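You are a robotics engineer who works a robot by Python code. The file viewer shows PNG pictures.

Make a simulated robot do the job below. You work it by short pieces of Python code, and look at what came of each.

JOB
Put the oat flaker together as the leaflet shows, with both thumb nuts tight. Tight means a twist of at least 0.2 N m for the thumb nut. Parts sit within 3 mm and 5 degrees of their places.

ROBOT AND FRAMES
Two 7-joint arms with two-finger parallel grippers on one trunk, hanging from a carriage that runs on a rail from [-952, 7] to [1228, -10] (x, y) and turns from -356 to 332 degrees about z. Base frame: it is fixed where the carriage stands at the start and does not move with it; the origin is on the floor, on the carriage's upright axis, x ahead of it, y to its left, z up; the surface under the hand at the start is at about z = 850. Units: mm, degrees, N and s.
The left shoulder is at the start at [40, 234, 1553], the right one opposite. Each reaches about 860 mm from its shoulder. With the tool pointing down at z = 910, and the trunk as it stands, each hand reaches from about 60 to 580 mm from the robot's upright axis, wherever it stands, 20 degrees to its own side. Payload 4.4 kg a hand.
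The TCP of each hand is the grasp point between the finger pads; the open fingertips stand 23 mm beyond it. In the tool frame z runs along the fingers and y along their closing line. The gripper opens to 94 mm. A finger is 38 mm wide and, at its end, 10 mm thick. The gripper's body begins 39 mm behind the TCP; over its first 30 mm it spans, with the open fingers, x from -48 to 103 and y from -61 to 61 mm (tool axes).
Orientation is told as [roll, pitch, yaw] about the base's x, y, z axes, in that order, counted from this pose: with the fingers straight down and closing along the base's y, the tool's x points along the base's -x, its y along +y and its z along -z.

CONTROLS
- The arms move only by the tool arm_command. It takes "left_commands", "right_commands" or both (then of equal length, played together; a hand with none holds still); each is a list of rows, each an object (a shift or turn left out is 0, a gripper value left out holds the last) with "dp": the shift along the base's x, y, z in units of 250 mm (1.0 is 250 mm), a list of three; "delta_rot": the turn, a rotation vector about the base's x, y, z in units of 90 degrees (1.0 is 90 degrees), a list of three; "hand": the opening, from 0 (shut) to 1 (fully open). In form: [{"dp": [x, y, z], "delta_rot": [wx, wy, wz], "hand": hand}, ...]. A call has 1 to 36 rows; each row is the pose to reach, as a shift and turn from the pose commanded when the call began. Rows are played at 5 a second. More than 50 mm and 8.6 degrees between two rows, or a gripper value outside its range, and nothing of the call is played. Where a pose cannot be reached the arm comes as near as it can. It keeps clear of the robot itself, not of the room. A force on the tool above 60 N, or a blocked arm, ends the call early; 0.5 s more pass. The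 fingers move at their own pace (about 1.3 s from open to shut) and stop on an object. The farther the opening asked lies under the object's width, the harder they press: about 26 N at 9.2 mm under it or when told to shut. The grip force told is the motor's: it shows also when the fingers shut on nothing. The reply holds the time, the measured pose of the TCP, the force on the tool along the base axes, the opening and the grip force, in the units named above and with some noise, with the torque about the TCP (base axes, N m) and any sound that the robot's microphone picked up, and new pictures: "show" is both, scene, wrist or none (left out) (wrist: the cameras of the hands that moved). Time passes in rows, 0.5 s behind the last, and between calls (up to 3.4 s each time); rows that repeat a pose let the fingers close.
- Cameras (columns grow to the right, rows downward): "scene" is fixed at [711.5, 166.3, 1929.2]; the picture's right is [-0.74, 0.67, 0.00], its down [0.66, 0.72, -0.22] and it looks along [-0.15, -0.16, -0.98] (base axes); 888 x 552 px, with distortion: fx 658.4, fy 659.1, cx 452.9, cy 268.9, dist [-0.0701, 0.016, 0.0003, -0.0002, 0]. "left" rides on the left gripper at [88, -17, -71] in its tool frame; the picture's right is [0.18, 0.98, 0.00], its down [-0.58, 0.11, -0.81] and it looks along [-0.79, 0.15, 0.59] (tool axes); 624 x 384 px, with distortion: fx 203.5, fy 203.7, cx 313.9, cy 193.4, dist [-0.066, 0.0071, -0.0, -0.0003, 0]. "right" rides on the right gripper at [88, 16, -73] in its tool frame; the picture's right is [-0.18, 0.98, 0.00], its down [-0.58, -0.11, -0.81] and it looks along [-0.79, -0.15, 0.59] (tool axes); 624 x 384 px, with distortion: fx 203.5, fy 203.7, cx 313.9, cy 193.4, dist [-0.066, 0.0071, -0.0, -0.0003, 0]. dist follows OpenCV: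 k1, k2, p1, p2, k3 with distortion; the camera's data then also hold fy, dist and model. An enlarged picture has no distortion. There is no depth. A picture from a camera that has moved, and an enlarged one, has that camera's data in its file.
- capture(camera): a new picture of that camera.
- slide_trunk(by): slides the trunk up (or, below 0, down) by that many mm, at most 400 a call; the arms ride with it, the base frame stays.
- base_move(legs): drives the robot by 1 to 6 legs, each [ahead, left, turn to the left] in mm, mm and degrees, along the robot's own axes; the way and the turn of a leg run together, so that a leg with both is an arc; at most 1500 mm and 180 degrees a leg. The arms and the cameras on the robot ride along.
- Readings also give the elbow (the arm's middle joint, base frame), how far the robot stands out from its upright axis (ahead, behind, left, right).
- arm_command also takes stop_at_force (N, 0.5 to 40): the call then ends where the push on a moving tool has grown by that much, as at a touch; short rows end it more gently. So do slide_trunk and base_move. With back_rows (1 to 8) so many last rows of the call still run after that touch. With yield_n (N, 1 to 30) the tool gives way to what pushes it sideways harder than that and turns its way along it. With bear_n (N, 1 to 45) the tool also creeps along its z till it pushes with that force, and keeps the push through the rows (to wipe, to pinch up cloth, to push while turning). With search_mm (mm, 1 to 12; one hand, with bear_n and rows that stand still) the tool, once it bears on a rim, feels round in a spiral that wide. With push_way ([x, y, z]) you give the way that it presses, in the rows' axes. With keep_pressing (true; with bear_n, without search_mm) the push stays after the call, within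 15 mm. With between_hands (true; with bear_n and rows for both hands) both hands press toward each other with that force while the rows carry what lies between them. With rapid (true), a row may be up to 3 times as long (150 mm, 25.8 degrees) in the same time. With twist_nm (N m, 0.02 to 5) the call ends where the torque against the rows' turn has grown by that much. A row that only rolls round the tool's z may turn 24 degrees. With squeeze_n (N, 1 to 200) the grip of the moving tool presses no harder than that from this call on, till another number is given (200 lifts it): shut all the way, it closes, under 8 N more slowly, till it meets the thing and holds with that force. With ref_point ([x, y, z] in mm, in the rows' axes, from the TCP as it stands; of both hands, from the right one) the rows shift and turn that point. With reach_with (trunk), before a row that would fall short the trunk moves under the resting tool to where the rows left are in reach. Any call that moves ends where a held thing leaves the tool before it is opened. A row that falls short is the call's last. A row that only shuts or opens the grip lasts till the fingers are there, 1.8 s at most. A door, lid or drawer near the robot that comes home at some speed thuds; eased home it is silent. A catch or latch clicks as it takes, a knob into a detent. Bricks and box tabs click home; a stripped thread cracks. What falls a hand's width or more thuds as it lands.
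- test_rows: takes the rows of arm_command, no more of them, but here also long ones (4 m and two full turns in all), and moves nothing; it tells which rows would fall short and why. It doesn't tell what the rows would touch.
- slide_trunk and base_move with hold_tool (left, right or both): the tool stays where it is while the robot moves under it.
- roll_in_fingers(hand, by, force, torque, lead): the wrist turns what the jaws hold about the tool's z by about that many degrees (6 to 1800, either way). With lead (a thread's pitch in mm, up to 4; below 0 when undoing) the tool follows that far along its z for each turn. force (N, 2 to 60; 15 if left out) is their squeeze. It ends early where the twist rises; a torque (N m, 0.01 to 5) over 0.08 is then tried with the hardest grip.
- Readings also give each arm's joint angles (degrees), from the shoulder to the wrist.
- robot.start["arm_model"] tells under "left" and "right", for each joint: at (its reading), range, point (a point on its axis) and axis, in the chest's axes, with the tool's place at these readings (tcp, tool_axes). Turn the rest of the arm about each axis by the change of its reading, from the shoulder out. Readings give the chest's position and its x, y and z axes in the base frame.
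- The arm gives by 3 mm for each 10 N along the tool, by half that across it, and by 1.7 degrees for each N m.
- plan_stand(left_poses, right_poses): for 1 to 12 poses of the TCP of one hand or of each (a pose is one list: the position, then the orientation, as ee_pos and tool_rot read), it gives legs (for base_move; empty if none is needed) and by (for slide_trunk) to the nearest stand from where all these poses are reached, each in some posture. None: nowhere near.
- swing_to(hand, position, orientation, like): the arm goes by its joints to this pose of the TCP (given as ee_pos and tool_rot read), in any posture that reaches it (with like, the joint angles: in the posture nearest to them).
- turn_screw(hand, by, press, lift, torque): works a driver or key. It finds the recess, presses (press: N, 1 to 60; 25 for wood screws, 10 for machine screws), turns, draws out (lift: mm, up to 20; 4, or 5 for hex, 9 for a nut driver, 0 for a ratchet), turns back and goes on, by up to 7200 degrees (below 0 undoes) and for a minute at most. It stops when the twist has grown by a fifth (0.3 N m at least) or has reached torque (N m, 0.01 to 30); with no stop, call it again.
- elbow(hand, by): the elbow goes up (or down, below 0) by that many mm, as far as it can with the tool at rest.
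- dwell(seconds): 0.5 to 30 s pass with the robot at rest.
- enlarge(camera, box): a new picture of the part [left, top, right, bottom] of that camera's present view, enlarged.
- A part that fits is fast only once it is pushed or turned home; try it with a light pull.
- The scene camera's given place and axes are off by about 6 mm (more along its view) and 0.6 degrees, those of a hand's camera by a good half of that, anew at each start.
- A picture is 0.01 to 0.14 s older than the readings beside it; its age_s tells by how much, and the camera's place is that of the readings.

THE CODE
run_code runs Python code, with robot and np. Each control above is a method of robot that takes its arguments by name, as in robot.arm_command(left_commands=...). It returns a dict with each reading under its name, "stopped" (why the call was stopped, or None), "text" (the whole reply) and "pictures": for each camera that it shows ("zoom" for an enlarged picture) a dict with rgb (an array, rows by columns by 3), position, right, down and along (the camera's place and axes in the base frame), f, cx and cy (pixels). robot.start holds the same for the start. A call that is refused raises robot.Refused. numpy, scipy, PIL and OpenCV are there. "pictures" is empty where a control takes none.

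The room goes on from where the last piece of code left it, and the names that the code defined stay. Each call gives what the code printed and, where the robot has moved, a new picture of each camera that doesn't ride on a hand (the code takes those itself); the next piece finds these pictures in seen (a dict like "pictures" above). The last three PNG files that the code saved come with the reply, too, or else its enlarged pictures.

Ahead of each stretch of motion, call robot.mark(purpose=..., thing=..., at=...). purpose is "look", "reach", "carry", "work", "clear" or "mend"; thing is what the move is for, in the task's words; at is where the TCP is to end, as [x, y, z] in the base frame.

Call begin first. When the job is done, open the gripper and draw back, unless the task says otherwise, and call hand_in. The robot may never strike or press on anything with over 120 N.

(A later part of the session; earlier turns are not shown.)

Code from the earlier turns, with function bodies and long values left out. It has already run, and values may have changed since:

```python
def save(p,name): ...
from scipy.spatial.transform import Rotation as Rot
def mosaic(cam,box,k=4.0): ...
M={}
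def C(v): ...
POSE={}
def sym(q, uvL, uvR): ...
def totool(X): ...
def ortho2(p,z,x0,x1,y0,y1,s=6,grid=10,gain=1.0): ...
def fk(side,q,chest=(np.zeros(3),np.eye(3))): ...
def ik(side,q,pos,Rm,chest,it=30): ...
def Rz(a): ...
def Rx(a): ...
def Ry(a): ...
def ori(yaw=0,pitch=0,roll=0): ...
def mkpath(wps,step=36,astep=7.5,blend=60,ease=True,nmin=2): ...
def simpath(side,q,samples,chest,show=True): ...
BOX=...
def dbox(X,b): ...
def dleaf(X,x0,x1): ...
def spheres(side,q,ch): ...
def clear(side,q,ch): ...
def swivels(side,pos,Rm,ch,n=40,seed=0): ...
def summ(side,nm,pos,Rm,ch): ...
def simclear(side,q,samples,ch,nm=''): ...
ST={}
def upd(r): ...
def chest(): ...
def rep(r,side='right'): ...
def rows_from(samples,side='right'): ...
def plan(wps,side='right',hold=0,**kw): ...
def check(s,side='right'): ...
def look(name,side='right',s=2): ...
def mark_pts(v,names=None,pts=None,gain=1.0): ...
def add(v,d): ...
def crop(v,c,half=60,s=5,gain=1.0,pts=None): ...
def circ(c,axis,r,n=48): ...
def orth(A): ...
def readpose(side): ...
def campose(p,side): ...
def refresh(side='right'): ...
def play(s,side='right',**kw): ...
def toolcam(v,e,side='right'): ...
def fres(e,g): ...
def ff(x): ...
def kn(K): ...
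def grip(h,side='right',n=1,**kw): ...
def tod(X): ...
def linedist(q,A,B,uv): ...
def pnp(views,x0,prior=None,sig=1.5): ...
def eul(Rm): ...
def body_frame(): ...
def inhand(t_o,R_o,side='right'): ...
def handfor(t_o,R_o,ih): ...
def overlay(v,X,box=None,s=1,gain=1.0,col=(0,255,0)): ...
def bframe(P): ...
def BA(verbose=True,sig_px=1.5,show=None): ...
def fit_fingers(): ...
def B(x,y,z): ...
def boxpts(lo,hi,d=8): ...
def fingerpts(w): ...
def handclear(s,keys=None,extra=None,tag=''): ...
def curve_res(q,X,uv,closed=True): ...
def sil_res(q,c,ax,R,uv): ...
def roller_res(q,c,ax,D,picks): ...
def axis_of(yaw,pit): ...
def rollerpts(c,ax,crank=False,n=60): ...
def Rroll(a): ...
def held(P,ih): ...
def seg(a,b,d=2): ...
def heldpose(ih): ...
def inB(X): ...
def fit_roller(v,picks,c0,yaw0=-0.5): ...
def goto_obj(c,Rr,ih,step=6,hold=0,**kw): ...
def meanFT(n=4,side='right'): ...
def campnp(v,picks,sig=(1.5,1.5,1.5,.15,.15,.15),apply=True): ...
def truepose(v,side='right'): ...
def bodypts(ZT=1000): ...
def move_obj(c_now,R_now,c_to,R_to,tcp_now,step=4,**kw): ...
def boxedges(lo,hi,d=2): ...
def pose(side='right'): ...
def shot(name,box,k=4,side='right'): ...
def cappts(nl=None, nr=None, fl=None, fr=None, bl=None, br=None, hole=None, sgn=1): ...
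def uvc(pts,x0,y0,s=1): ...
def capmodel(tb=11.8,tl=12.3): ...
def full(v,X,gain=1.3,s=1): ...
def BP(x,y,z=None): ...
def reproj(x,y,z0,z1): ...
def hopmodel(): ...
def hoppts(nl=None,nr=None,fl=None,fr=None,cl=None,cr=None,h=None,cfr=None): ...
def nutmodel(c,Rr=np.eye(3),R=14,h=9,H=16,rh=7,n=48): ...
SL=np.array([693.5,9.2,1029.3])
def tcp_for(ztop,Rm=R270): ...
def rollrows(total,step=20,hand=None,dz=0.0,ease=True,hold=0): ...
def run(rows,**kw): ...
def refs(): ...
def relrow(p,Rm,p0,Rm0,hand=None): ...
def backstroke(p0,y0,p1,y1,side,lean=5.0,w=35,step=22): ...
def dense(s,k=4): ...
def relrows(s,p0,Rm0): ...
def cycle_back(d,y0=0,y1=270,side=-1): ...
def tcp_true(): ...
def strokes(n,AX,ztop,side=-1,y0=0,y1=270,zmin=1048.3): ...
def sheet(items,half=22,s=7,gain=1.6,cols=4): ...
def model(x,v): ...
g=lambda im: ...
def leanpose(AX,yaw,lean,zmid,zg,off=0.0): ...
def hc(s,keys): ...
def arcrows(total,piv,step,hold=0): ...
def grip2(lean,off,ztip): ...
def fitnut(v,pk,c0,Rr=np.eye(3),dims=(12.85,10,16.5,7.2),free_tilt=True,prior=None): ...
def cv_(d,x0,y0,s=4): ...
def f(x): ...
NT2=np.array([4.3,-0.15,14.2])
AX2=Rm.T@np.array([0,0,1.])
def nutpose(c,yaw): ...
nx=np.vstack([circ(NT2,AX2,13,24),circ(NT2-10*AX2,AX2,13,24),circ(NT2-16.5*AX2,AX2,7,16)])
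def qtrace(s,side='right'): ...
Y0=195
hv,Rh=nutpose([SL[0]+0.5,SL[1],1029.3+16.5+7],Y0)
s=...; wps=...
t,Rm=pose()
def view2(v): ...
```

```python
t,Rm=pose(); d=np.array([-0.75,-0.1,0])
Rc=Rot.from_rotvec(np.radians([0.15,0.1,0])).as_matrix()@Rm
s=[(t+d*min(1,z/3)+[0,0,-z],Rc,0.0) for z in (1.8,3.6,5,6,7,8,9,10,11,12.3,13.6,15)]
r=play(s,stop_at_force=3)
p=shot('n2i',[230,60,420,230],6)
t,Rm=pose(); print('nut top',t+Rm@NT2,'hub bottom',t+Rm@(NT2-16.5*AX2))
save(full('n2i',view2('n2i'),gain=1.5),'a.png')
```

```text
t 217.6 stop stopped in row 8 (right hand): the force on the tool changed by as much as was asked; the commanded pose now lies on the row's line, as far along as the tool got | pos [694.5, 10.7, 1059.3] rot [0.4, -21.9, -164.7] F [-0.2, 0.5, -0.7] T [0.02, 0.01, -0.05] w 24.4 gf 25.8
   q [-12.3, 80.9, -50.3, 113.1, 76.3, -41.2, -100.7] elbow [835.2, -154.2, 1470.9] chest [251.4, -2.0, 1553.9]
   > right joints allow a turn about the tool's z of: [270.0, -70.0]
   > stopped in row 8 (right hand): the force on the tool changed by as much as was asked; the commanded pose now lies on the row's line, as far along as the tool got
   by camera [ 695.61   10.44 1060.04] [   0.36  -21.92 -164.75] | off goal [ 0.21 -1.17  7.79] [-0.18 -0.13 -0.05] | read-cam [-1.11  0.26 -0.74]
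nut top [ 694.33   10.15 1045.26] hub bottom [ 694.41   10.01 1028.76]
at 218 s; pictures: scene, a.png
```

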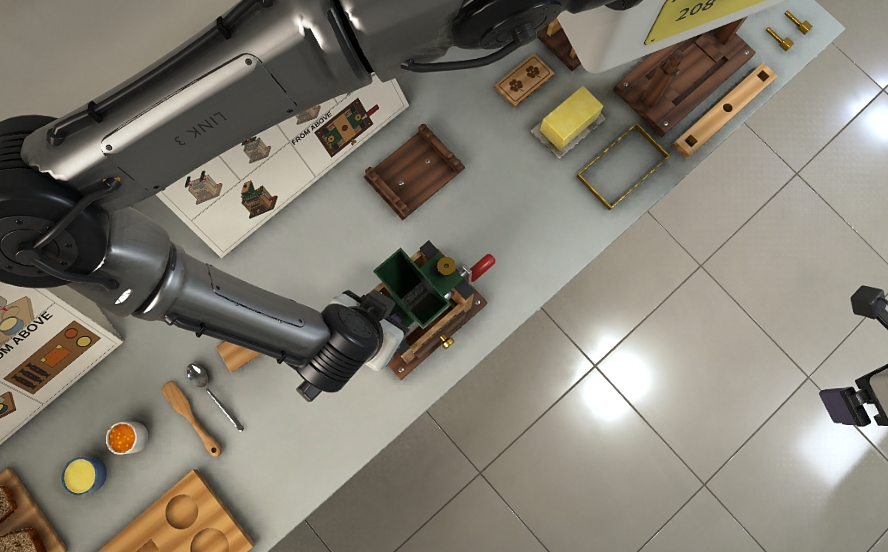

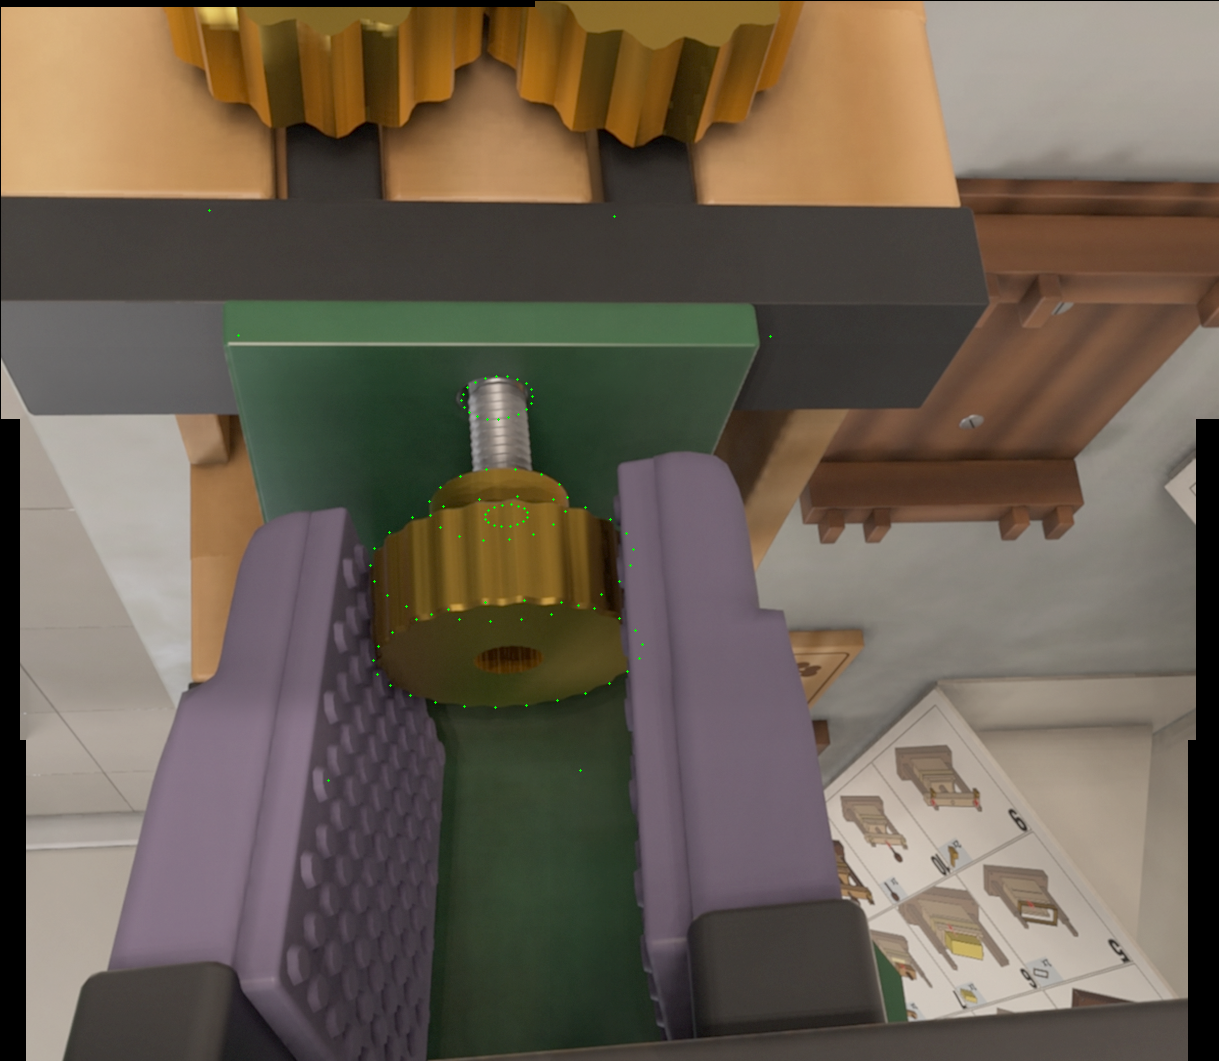

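```python
t,Rm=pose(); tt=tcp_true(); piv=(t+Rm@NT2-tt)[:2]; print(piv)
rows=arcrows(33,piv,3.3,hold=3)
d=np.array([-0.7,-0.5,0])
for i,row in enumerate(rows): row['dp']=(np.array(row['dp'])+d*min(1,(i+1)/2)/250).tolist()
robot.mark(purpose='work',thing='second thumb nut',at=[694.0,10.0,1051.0])
r=run(rows,bear_n=3,push_way=[0,0,-1],twist_nm=0.2)
p=shot('n2j',[230,60,420,230],6)
t,Rm=pose(); print('nut top',t+Rm@NT2,'hub bottom',t+Rm@(NT2-16.5*AX2))
save(full('n2j',view2('n2j'),gain=1.5),'a.png')
```

```text
[-0.43 -0.14]
t 220.3 stop None | pos [694.0, 10.1, 1052.4] rot [0.1, -21.8, 162.1] F [1.2, -1.4, 2.9] T [-0.07, 0.04, 0.01] w 24.4 gf 25.6
   q [-18.5, 82.7, -50.0, 112.9, 73.2, -22.9, -69.1] elbow [832.3, -164.6, 1476.8] chest [251.6, -2.1, 1554.0]
   > left_mean force: [0.06, -0.3, 0.0]
   > right_mean force: [1.22, -1.44, 1.35]
   > right joints allow a turn about the tool's z of: [310.0, -100.0]
   pose [ 695.07    9.79 1053.14] [  0.13 -21.78 162.1 ]
nut top [ 693.89   10.3  1038.36] hub bottom [ 693.93   10.18 1021.86]
at 220 s; pictures: scene, a.png
```

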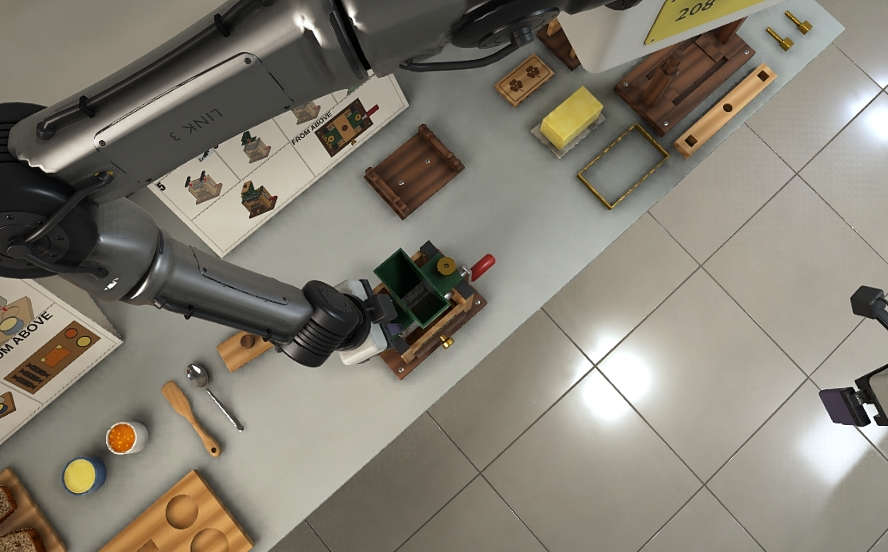

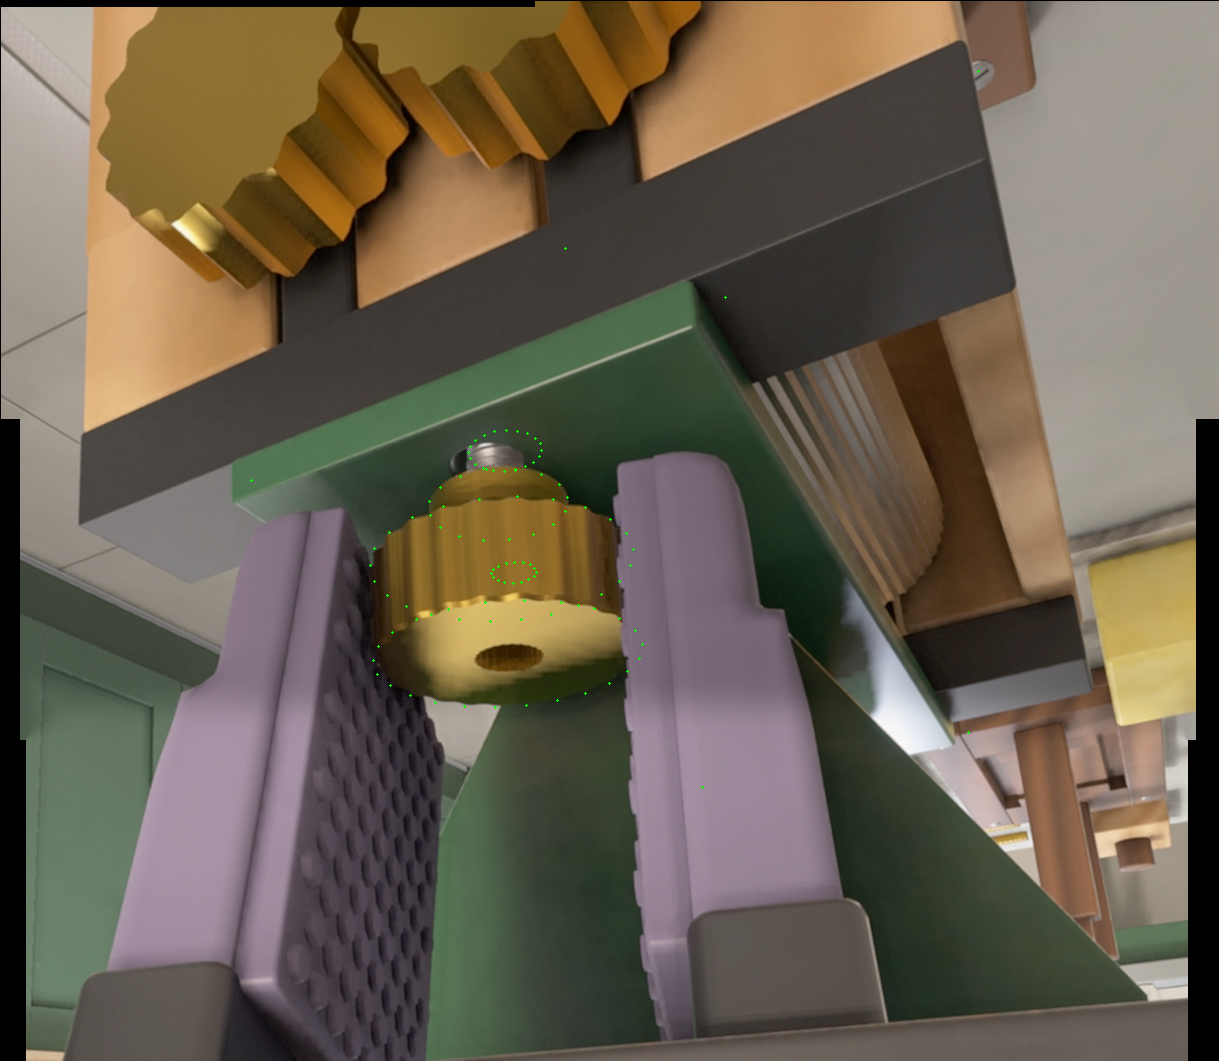

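```python
M['s_h2']=mosaic('scene',[345,215,510,375],6)
save(ortho2(C('s_h2'),1085.7,553,713,-50,70,s=9,grid=10,gain=1.5),'b.png')
AXL=np.array([693.8,9.8])
def vpose(AX,yaw,z,lean,side=1):
    L=Ry(side*lean); return np.array([AX[0]+side*19*np.sin(np.radians(lean)),AX[1],z]),L@ori(yaw)
tt=tcp_true(); t,Rm=pose(); print(tt)
zg=1038.3+23-6.3
h=35/94
pa_,Ra_=vpose(AXL,205,zg,7); pb_,Rb_=vpose(AXL,258,zg,6); pc_,Rc_=vpose(AXL,270,zg,1.5)
s=[(tt,Rm,h)]+mkpath([(tt,Rm,h),(tt+[2.5,0,1],Rz(185)@ori(0,-15),h),(pa_,Ra_,h),(pb_,Rb_,h),(pc_,Rc_,h)],step=30,astep=8.2,blend=20,ease=False)+[(pc_,Rc_,0.0)]
hc([(p,R_,max(h_,24.5/94)) for p,R_,h_ in s],['hopper'])
s2=[vpose(AXL,y,zg,1.5)+(24.5/94,) for y in range(270,-1,-10)]; hc(s2,['hopper'])
print(robot.test_rows(right_commands=relrows(s+s2[2::2],tt,Rm))['text']); qtrace(s+s2[2::2])
```

```text
[ 694.27   10.14 1052.81]
hopper 3hoppe 7hoppe 11hoppe 12hoppe 9hoppe 7hoppe 6hoppe 4hoppe 2hoppe 2hoppe 1hoppe 1hoppe 2hoppe 4hoppe 4hoppe 8hoppe
hopper 8hoppe 6hoppe 4hoppe 2hoppe 2hoppe 3hoppe 5hoppe 8hoppe 8hoppe 11hoppe 8hoppe 8hoppe 5hoppe 3hoppe 2hoppe 2hoppe 4hoppe 6hoppe 8hoppe 6hoppe 4hoppe 2hoppe 2hoppe 3hoppe 5hoppe 8hoppe 8hoppe 11hoppe
every row is in reach
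[-18, 83, -50, 113, 73, -23, -69] 0.0; [-17, 82, -50, 114, 69, -27, -72] 0.0; [-16, 82, -50, 114, 65, -32, -75] 0.0; [-15, 81, -50, 115, 61, -35, -78] 0.0; [-15, 81, -51, 117, 54, -37, -80] 0.0; [-15, 81, -51, 118, 47, -39, -81] 0.0; [-15, 81, -51, 119, 43, -39, -85] 0.0; [-15, 81, -52, 119, 42, -40, -92] 0.0; [-14, 81, -53, 119, 42, -40, -100] 0.0; [-13, 81, -54, 119, 42, -40, -107] 0.0; [-12, 81, -55, 119, 41, -40, -115] 0.0; [-11, 81, -56, 119, 41, -40, -122] 0.0; [-11, 81, -57, 119, 40, -40, -129] 0.0; [-10, 81, -58, 120, 37, -42, -134] 0.0; [-10, 81, -58, 121, 32, -44, -138] 0.0; [-10, 81, -58, 121, 32, -44, -138] 0.0; [-12, 80, -56, 121, 33, -45, -119] 0.0; [-15, 80, -53, 121, 33, -45, -99] 0.0; [-17, 80, -50, 121, 33, -45, -80] 0.0; [-19, 79, -47, 121, 33, -46, -61] 0.0; [-22, 79, -44, 121, 34, -46, -42] 0.0; [-25, 78, -41, 121, 34, -47, -23] 0.0; [-28, 77, -37, 121, 34, -47, -4] 0.0; [-31, 76, -34, 121, 35, -48, 15] 0.0; [-34, 75, -29, 121, 35, -49, 33] 0.0; [-38, 73, -25, 121, 36, -50, 50] 0.0; [-41, 71, -19, 121, 37, -52, 67] 0.0; [-44, 67, -14, 121, 37, -55, 83] 0.0; [-46, 62, -8, 121, 38, -58, 97] 0.0;
at 220 s; pictures: scene, b.png
```

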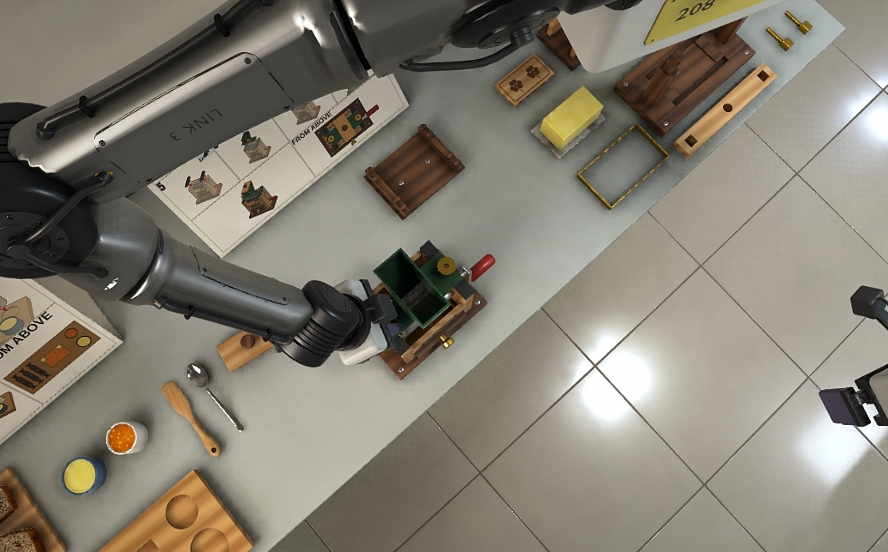

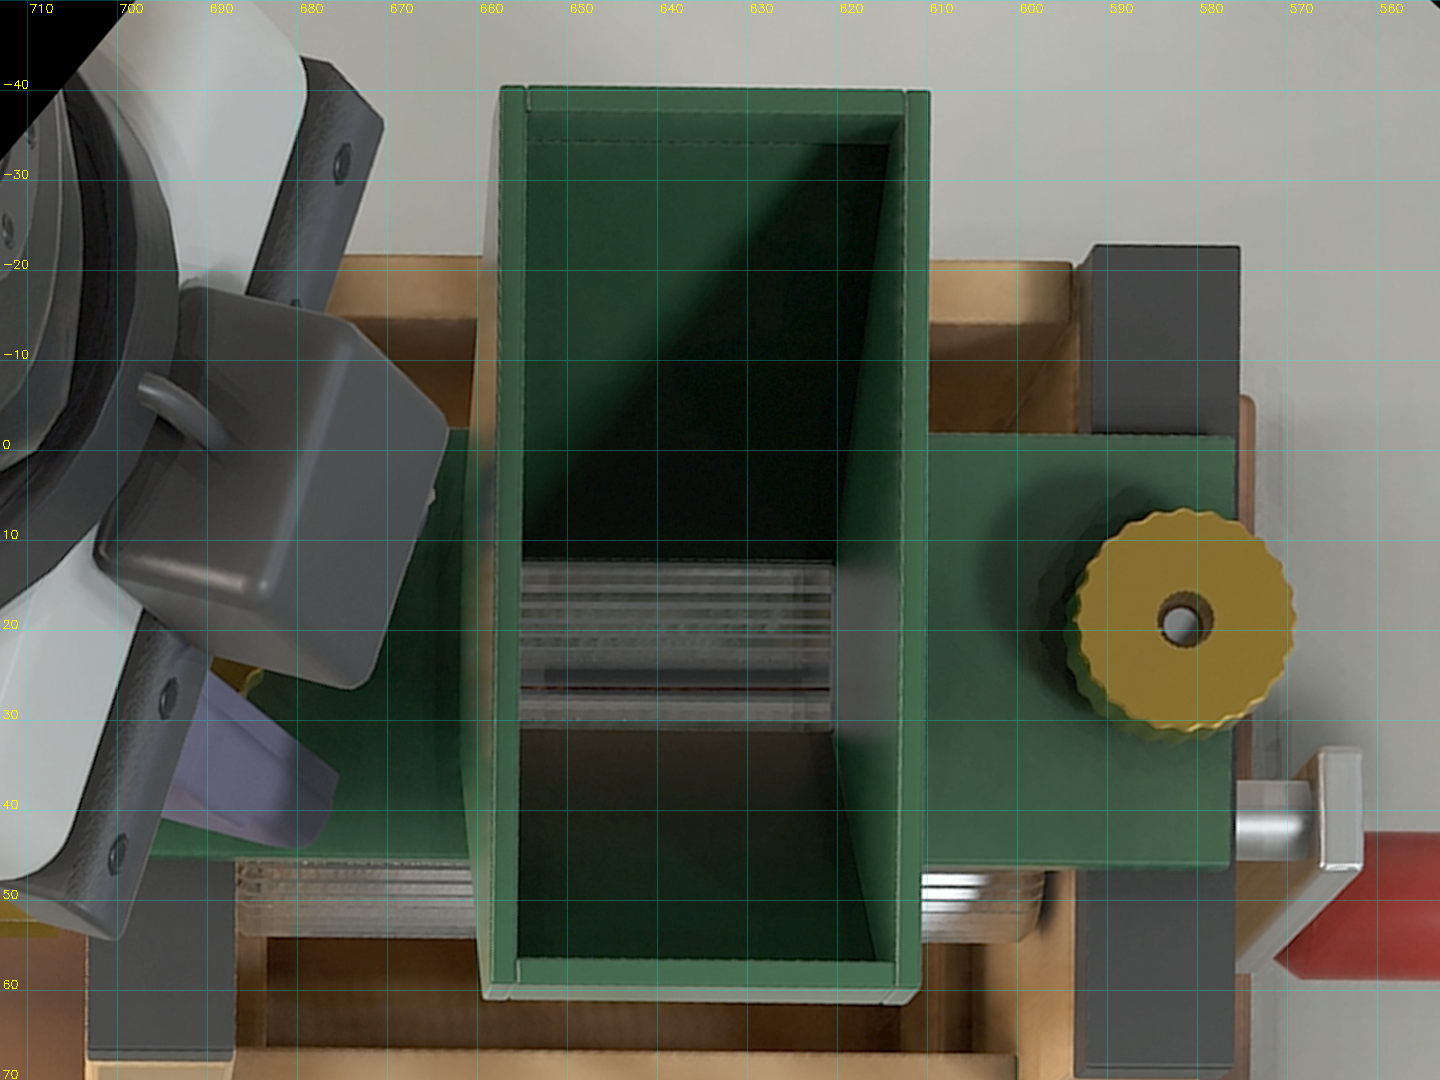

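```python
BOX['hopper']=([610.3,-40.5,1011],[658.2,60,1085.7])
h=33.5/94; sh=np.array([0.7,0,0])
s=[(tt,Rm,h)]+mkpath([(tt,Rm,h),(tt+[2.5,0,1],Rz(185)@ori(0,-15),h),(pa_+sh,Ra_,h),(pb_+sh,Rb_,h),(pc_,Rc_,h)],step=30,astep=8.2,blend=20,ease=False)+[(pc_,Rc_,0.0)]
hc([(p,R_,max(h_,24.5/94)) for p,R_,h_ in s],['hopper'])
r=run(relrows(s,tt,Rm)); print(tcp_true(),pc_)
p=shot('n2k',[230,60,420,230],5)
def rollz(total,axis,step=21,hold=1):
    rows=rollrows(total,step=step,hold=hold)
    for row in rows: row['delta_rot']=(np.array(axis)*row['delta_rot'][2]).tolist()
    return rows
UP=Ry(1.5)@np.array([0,0,1.])
save(full('n2k',np.vstack([nutmodel([693.6,9.5,1038.3],R=13,h=10,H=16.5)]+refs()),gain=1.5),'a.png')
if abs(r['right_contact_force'][0])<6 and r['right_gripper_width']>23:
    r=run(rollz(270,UP),bear_n=3,twist_nm=0.15); print(tcp_true())
    p=shot('n2l',[230,60,420,230],5)
    save(full('n2l',np.vstack([nutmodel([693.6,9.5,1037.5],R=13,h=10,H=16.5)]+refs()),gain=1.5),'b.png')
```

```text
hopper 3hoppe 7hoppe 12hoppe 12hoppe 10hoppe 8hoppe 7hoppe 5hoppe 4hoppe 3hoppe 3hoppe 3hoppe 4hoppe 5hoppe 5hoppe 8hoppe
t 225.8 stop None | pos [693.8, 10.0, 1051.9] rot [-1.3, 0.1, -89.9] F [3.2, -0.6, 2.0] T [-0.01, -0.08, 0.04] w 24.9 gf 25.9
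   q [-9.2, 80.2, -59.2, 120.7, 31.9, -44.4, -137.7] elbow [831.5, -157.7, 1463.2] chest [251.8, -2.0, 1554.0]
   > right joints allow a turn about the tool's z of: [360.0, -40.0]
   pose [ 693.52   10.69 1052.51] [ -1.35   0.04 -89.93]
[ 693.42   10.01 1051.88] [ 694.3    9.8 1055. ]
t 229.9 stop None | pos [693.8, 8.3, 1050.9] rot [0.3, 0.9, -0.1] F [4.0, -0.2, 2.2] T [-0.05, 0.01, 0.04] w 24.8 gf 25.7
   q [-46.6, 58.2, -5.7, 120.5, 36.8, -60.2, 104.0] elbow [743.2, -256.5, 1392.4] chest [251.7, -2.0, 1554.0]
   > right joints allow a turn about the tool's z of: [140.0, -310.0]
   pose [ 693.28    8.75 1051.46] [ 0.23  0.94 -0.17]
[ 693.94    8.66 1050.82]
at 230 s; pictures: scene, a.png, b.png
```

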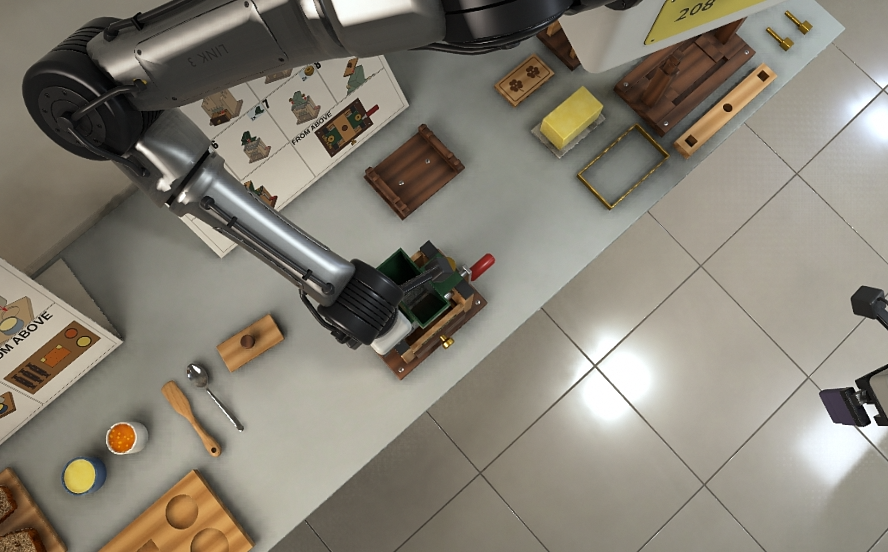

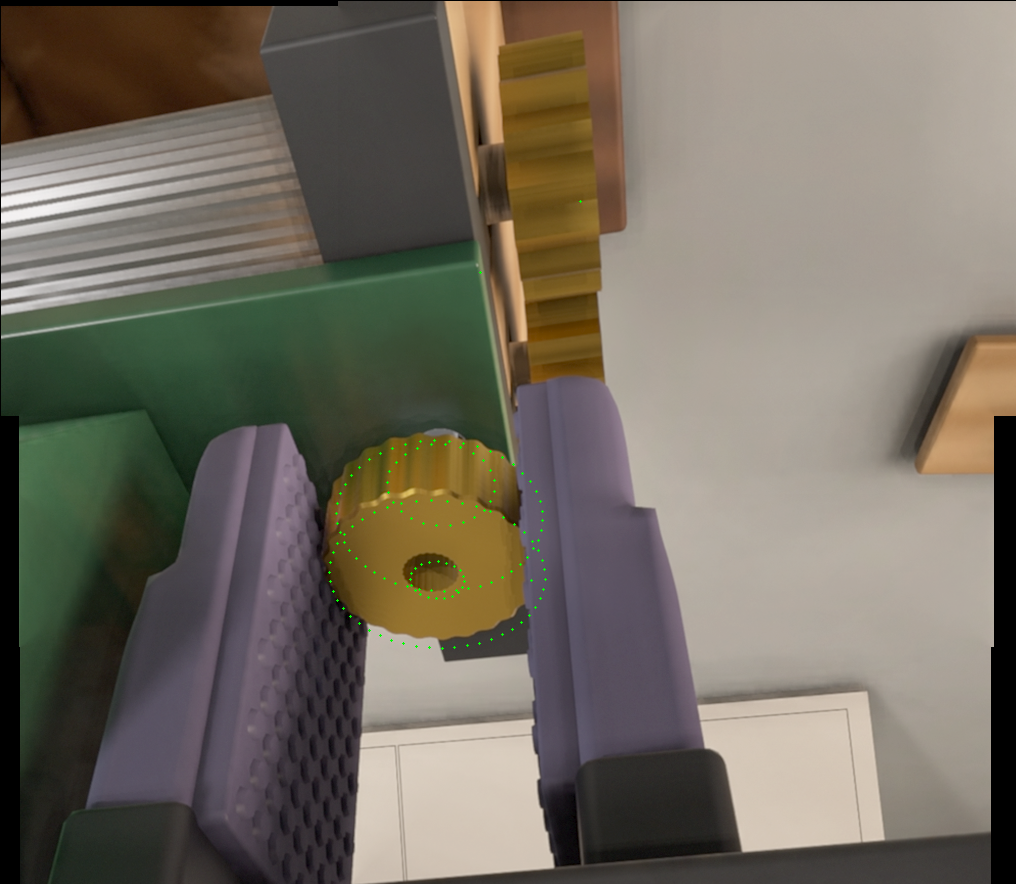

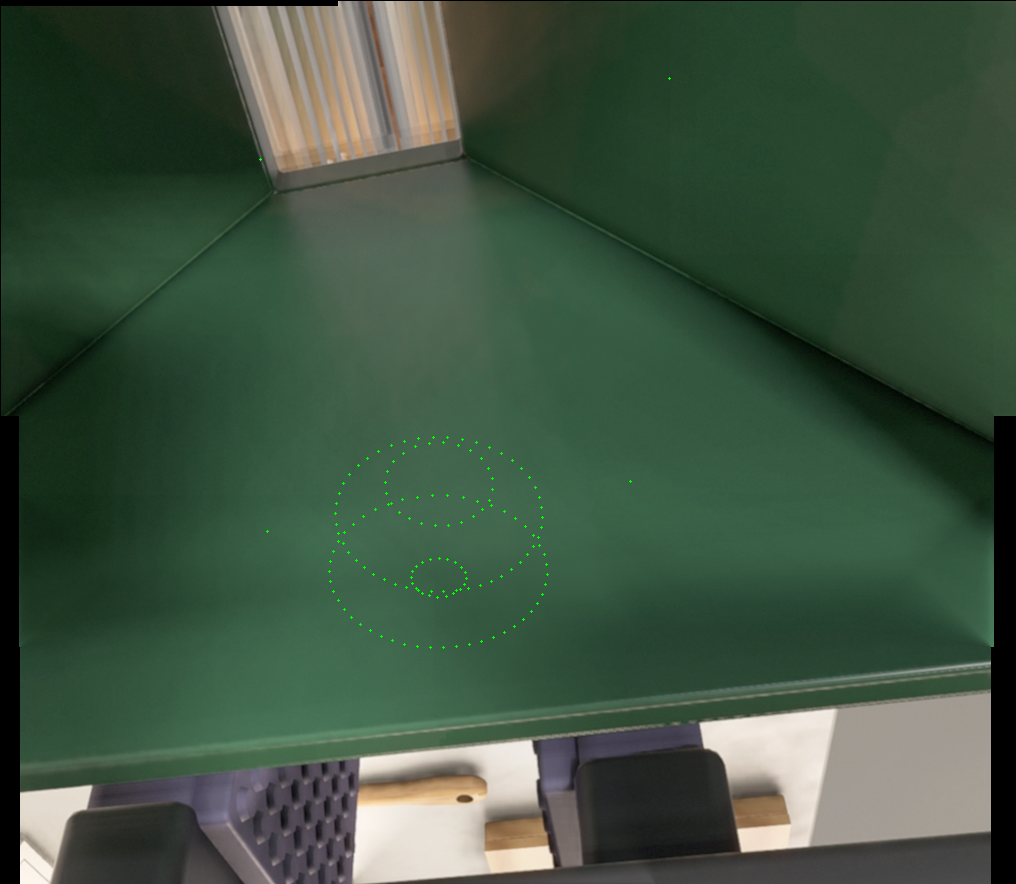

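```python
def backL(d,y0=0,y1=270,l0=1.5,lm=6.2,w=33.5,step=22):
    p0=np.zeros(3); p1=np.array(d,float); h=w/94
    pm=p1+[19*(np.sin(np.radians(lm))-np.sin(np.radians(l0)))+0.5,0,0]
    s=[(p0,Ry(l0)@ori(y0),h),(pm,Ry(lm)@ori(y0+6),h)]
    tot=(y1-6)-(y0+6); n=int(np.ceil(tot/step))+1; wt=np.ones(n); wt[0]=wt[-1]=0.6; u=np.cumsum(wt)/wt.sum()
    s+=[(pm,Ry(lm)@ori(y0+6+tot*x),h) for x in u]+[(p1,Ry(l0)@ori(y1),h),(p1,Ry(l0)@ori(y1),0.0)]
    return run(relrows(s,p0,Ry(l0)@ori(y0)))
def strokesL(n,ztop,AX=np.array([694.3,9.6]),zmin=1049.5):
    for k in range(n):
        tt=tcp_true(); F=np.array(ST['right_contact_force'])
        d=np.clip(0.3*(AX-tt[:2])+0.08*F[:2],-0.6,0.6)
        zw=max(ztop+23-6.3,zmin+0.9)
        dz=float(np.clip(0.6+0.7*(zw-tt[2]),-0.5,3))
        r=backL([d[0],d[1],dz]); print('== regrip',k,'d',d,dz,'tcp',tcp_true())
        if r['stopped']: return r,ztop
        shot('n2s%d'%len([k_ for k_ in M if k_.startswith('n2s')]),[230,60,420,230],5)
        r=run(rollz(270,UP),bear_n=2,twist_nm=0.15)
        ztop-=0.95; print('== stroke',k,'tcp',tcp_true(),'nut top about',ztop)
        if r['stopped']: return r,ztop
    return r,ztop
r,ztop=strokesL(2,1037.4)
save(full('n2s0',np.vstack([nutmodel([693.6,9.5,1037.4],R=13,h=10,H=16.5)]+refs()),gain=1.5),'a.png')
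save(full('n2s1',np.vstack([nutmodel([693.6,9.5,1036.45],R=13,h=10,H=16.5)]+refs()),gain=1.5),'b.png')
```

```text
t 234.7 stop None | pos [693.7, 9.1, 1051.2] rot [-1.3, -0.2, -89.7] F [2.8, 0.4, 0.6] T [0.01, -0.13, 0.0] w 24.8 gf 26.1
   q [-9.7, 80.2, -58.8, 120.7, 31.9, -44.5, -137.9] elbow [832.2, -158.1, 1461.1] chest [251.7, -1.9, 1554.0]
   > right joints allow a turn about the tool's z of: [360.0, -30.0]
   pose [ 693.47   10.14 1052.54] [ -1.36  -0.17 -89.73]
== regrip 0 d [0.43 0.26] 2.8947894785897916 tcp [ 693.37    9.46 1051.92]
t 238.2 stop None | pos [694.5, 9.2, 1051.4] rot [0.0, 0.9, -0.2] F [3.9, 1.2, 1.3] T [0.09, -0.06, 0.04] w 24.5 gf 25.6
   q [-46.6, 57.5, -5.0, 120.5, 37.0, -61.0, 103.2] elbow [742.4, -261.4, 1391.1] chest [251.8, -1.8, 1554.0]
   > right joints allow a turn about the tool's z of: [140.0, -310.0]
   pose [ 694.02    9.85 1052.08] [ 0.02  0.95 -0.24]
== stroke 0 tcp [ 694.69    9.76 1051.44] nut top about 1036.45
t 243.8 stop None | pos [694.9, 7.7, 1052.0] rot [-0.9, -0.3, -90.1] F [2.4, -0.1, 0.7] T [0.02, -0.05, 0.0] w 24.5 gf 26.1
   q [-10.0, 80.0, -58.4, 120.7, 31.7, -45.0, -137.6] elbow [833.5, -156.5, 1461.1] chest [251.6, -2.0, 1553.9]
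   > right joints allow a turn about the tool's z of: [360.0, -30.0]
   pose [ 694.2     9.04 1052.12] [ -1.    -0.3  -90.11]
== regrip 1 d [0.2  0.05] 1.7984873396386774 tcp [ 694.1     8.36 1051.49]
t 247.5 stop None | pos [694.6, 10.1, 1049.0] rot [0.2, 1.0, 0.0] F [3.5, 1.7, 1.2] T [0.08, -0.1, 0.06] w 24.4 gf 26.4
   q [-46.7, 56.8, -4.4, 120.4, 36.9, -61.3, 102.2] elbow [738.9, -262.4, 1388.3] chest [251.7, -1.9, 1554.1]
   > right joints allow a turn about the tool's z of: [140.0, -310.0]
   pose [ 694.35    9.94 1050.44] [0.19 1.01 0.04]
== stroke 1 tcp [ 695.02    9.85 1049.79] nut top about 1035.5
at 247 s; pictures: scene, a.png, b.png
```

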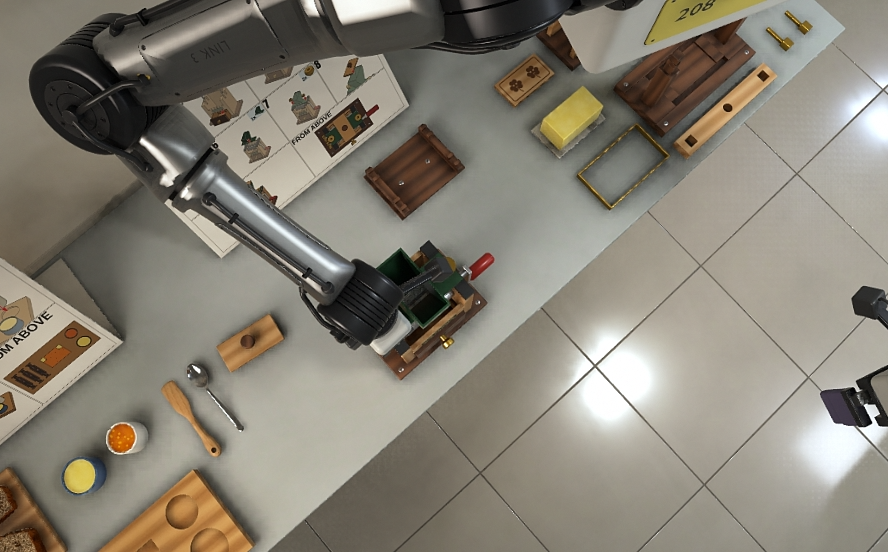

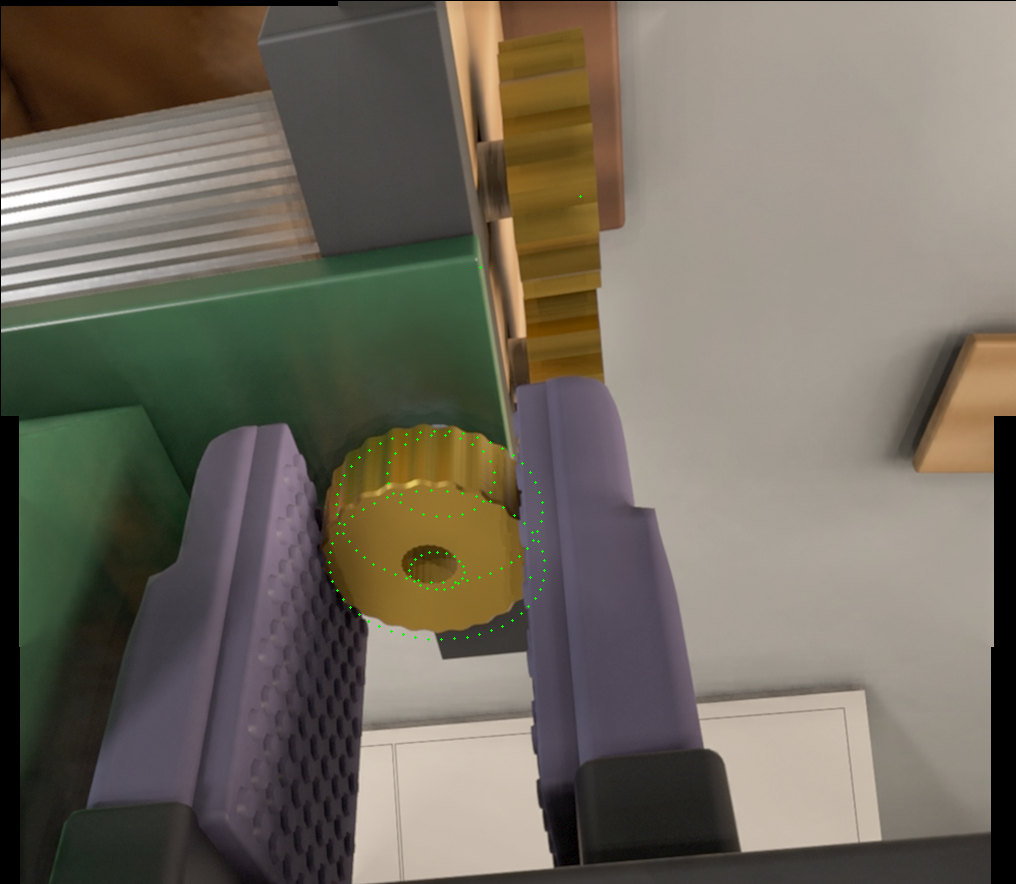

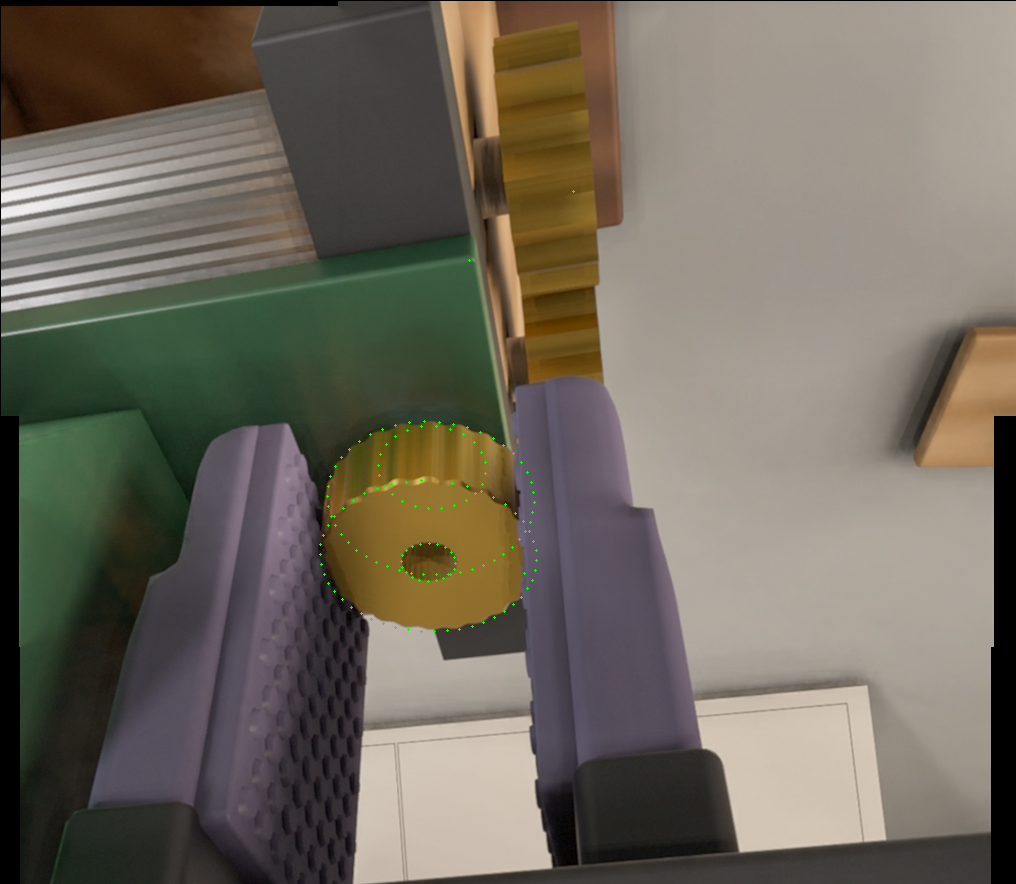

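```python
def strokesL(n,ztop,AX=np.array([694.9,9.8]),zmin=1049.3):
    for k in range(n):
        tt=tcp_true(); F=np.array(ST['right_contact_force'])
        d=np.clip(0.3*(AX-tt[:2])+0.08*F[:2],-0.5,0.5)
        zw=max(ztop+23-6.0,zmin+1.2)
        dz=float(np.clip(1.9+0.7*(zw-tt[2]),0.5,4))
        r=backL([d[0],d[1],dz]); print('== regrip',k,'d',d,dz,'tcp',tcp_true())
        if r['stopped']: return r,ztop
        shot('n2s%d'%len([k_ for k_ in M if k_.startswith('n2s')]),[230,60,420,230],5)
        r=run(rollz(270,UP),bear_n=2,twist_nm=0.15)
        ztop-=0.95; print('== stroke',k,'tcp',tcp_true(),'nut top about',ztop)
        if r['stopped']: return r,ztop
    return r,ztop
r,ztop=strokesL(2,1035.6)
save(full('n2s2',np.vstack([nutmodel([693.6,9.5,1035.6],R=13,h=10,H=16.5)]+refs()),gain=1.5),'a.png')
if 'n2s3' in M: save(full('n2s3',np.vstack([nutmodel([693.6,9.5,1034.65],R=13,h=10,H=16.5)]+refs()),gain=1.5),'b.png')
```

```text
t 252.3 stop None | pos [694.2, 7.6, 1053.1] rot [-1.3, -0.2, -89.9] F [1.6, -1.3, 0.1] T [0.02, 0.03, -0.02] w 24.4 gf 26.4
   q [-10.8, 80.4, -57.4, 121.0, 32.4, -44.6, -138.1] elbow [829.6, -158.1, 1463.2] chest [251.6, -2.1, 1554.0]
   > right joints allow a turn about the tool's z of: [360.0, -30.0]
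   pose [ 694.12    9.02 1053.96] [ -1.38  -0.18 -89.94]
== regrip 0 d [0.25 0.12] 3.8642286807441906 tcp [ 694.02    8.34 1053.33]
t 256.1 stop None | pos [695.3, 10.1, 1053.3] rot [0.2, 1.1, -0.3] F [2.8, 1.2, 1.6] T [0.16, -0.08, -0.02] w 24.4 gf 26.3
   q [-47.2, 57.1, -4.0, 120.9, 37.1, -61.3, 102.7] elbow [743.0, -264.9, 1392.3] chest [251.8, -1.9, 1554.1]
   > right joints allow a turn about the tool's z of: [140.0, -310.0]
   pose [ 694.64    9.78 1053.72] [ 0.21  1.1  -0.3 ]
== stroke 0 tcp [ 695.31    9.69 1053.08] nut top about 1034.6499999999999
t 261.0 stop None | pos [694.2, 10.2, 1053.5] rot [-1.4, -0.3, -90.0] F [-0.1, 0.2, 0.4] T [0.02, -0.01, 0.0] w 24.4 gf 26.2
   q [-10.3, 80.2, -57.7, 120.8, 32.6, -44.7, -138.4] elbow [830.3, -155.1, 1466.2] chest [251.5, -1.9, 1554.0]
   > right joints allow a turn about the tool's z of: [360.0, -30.0]
   pose [ 693.46   10.98 1053.94] [ -1.41  -0.25 -89.98]
== regrip 1 d [0.1  0.13] 0.9021017365245597 tcp [ 693.36   10.3  1053.32]
t 264.8 stop None | pos [693.3, 9.2, 1052.9] rot [0.1, 1.3, -0.1] F [0.2, -0.5, 2.3] T [-0.02, 0.0, 0.04] w 24.4 gf 25.8
   q [-47.0, 57.2, -4.3, 120.8, 37.4, -61.3, 102.4] elbow [741.1, -260.8, 1388.6] chest [251.5, -2.0, 1554.1]
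   > right joints allow a turn about the tool's z of: [140.0, -310.0]
   pose [ 692.68    9.46 1053.34] [0.14 1.26 0.  ]
== stroke 1 tcp [ 693.34    9.37 1052.69] nut top about 1033.6999999999998
at 265 s; pictures: scene, a.png, b.png
```

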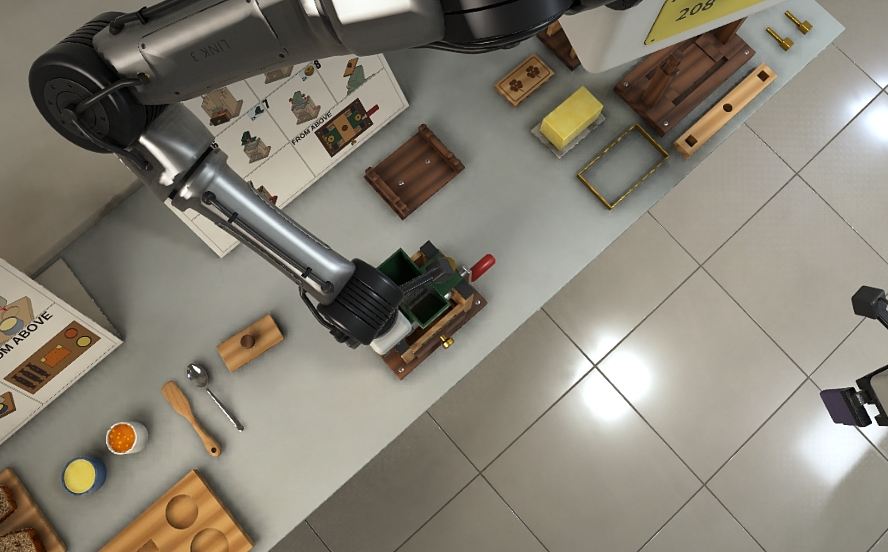

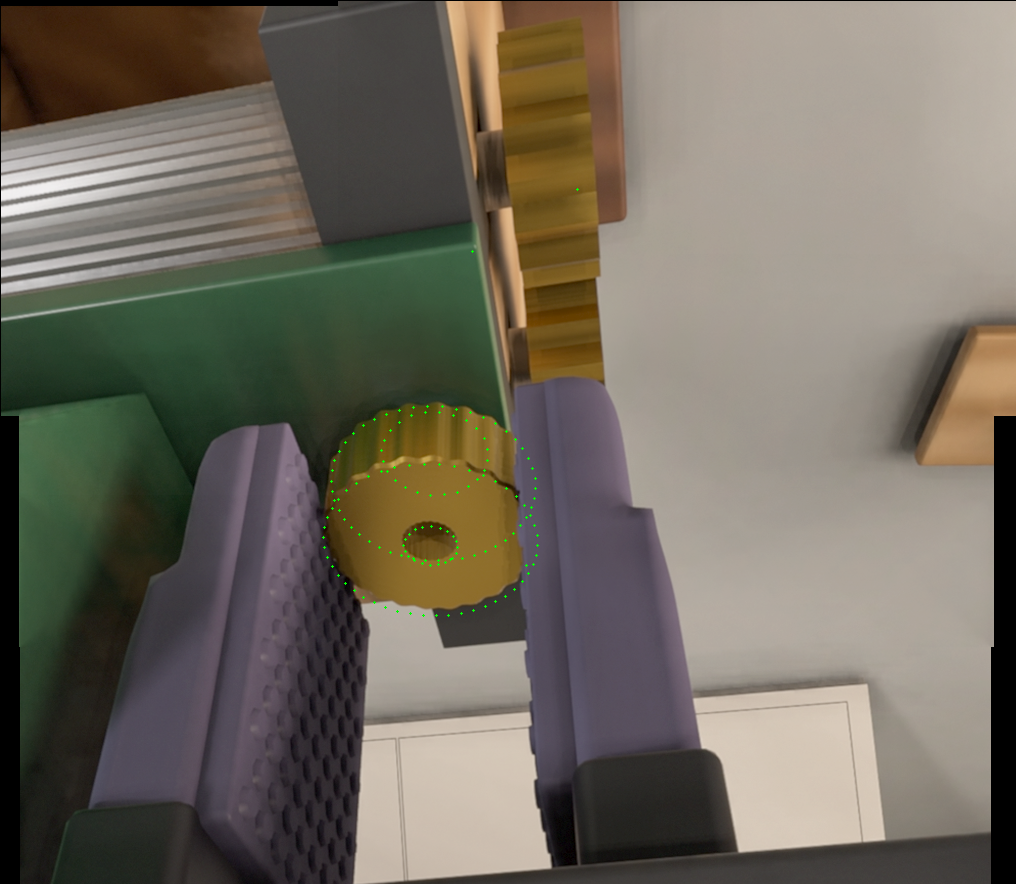

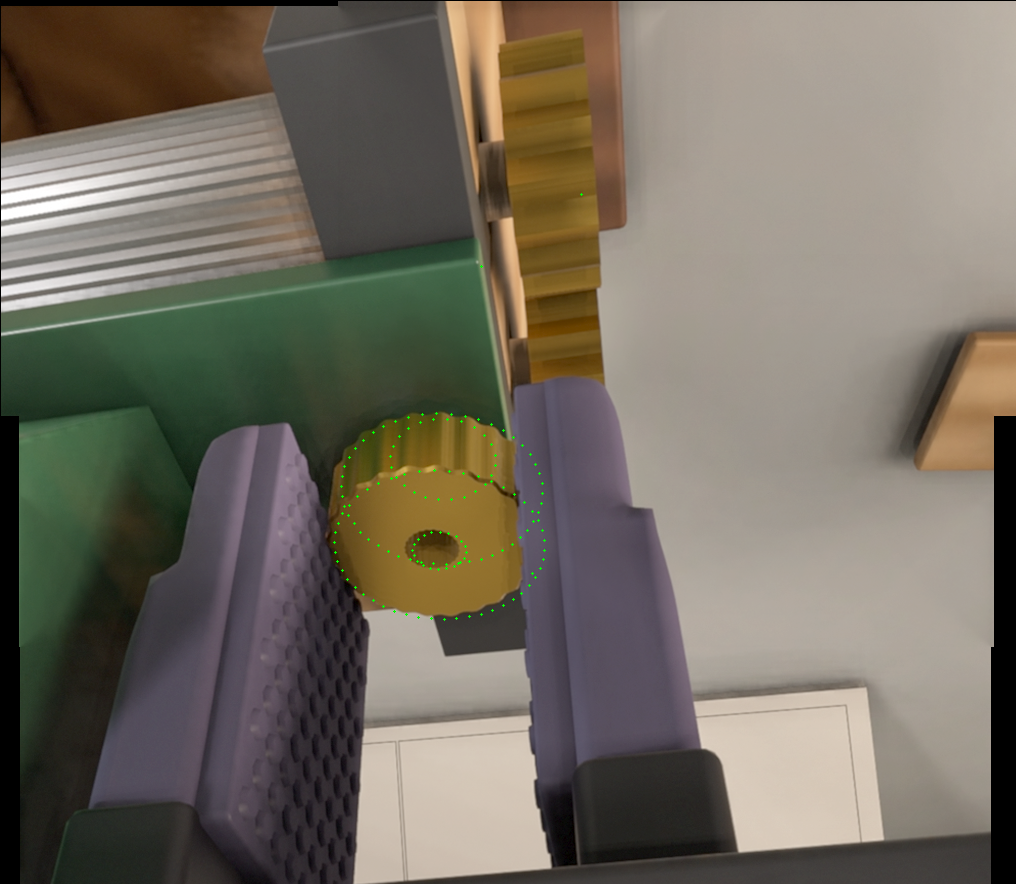

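```python
r=backL([0.2,0.0,-1.2]); print(tcp_true())
shot('n2s4',[230,60,420,230],5)
save(full('n2s4',np.vstack([nutmodel([693.6,9.5,1033.7],R=13,h=10,H=16.5)]+refs()),gain=1.5),'a.png')
if not r['stopped'] and tcp_true()[2]>1049:
    r=run(rollz(270,UP,step=18),bear_n=2,twist_nm=0.12); print(tcp_true())
    shot('n2m',[230,60,420,230],5)
    save(full('n2m',np.vstack([nutmodel([693.6,9.5,1032.8],R=13,h=10,H=16.5)]+refs()),gain=1.5),'b.png')
```

```text
t 269.6 stop None | pos [694.2, 11.4, 1051.8] rot [-1.6, -0.2, -90.1] F [0.7, 0.0, -0.7] T [-0.02, 0.0, -0.01] w 24.4 gf 25.9
   q [-9.6, 80.0, -58.4, 120.4, 32.8, -44.5, -138.5] elbow [832.8, -159.8, 1461.6] chest [251.5, -1.9, 1554.0]
   > right joints allow a turn about the tool's z of: [360.0, -30.0]
   pose [ 693.96   11.47 1051.75] [ -1.58  -0.23 -90.11]
[ 693.85   10.79 1051.13]
t 271.7 stop stopped in row 7 (right hand): the torque grew by the amount asked; the commanded pose is now the measured one | pos [694.0, 9.7, 1051.0] rot [0.1, -1.9, -178.6] F [-1.9, -0.6, -0.1] T [-0.07, 0.01, -0.12] w 24.4 gf 26.1
   q [-19.7, 78.7, -46.9, 120.2, 34.1, -45.4, -53.3] elbow [829.4, -168.8, 1453.1] chest [251.3, -2.0, 1553.9]
   > right joints allow a turn about the tool's z of: [330.0, -120.0]
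   > stopped in row 7 (right hand): the torque grew by the amount asked; the commanded pose is now the measured one
   pose [ 694.7     9.51 1051.08] [   0.09   -1.91 -178.57]
[ 694.      9.58 1050.47]
at 272 s; pictures: scene, a.png, b.png
```

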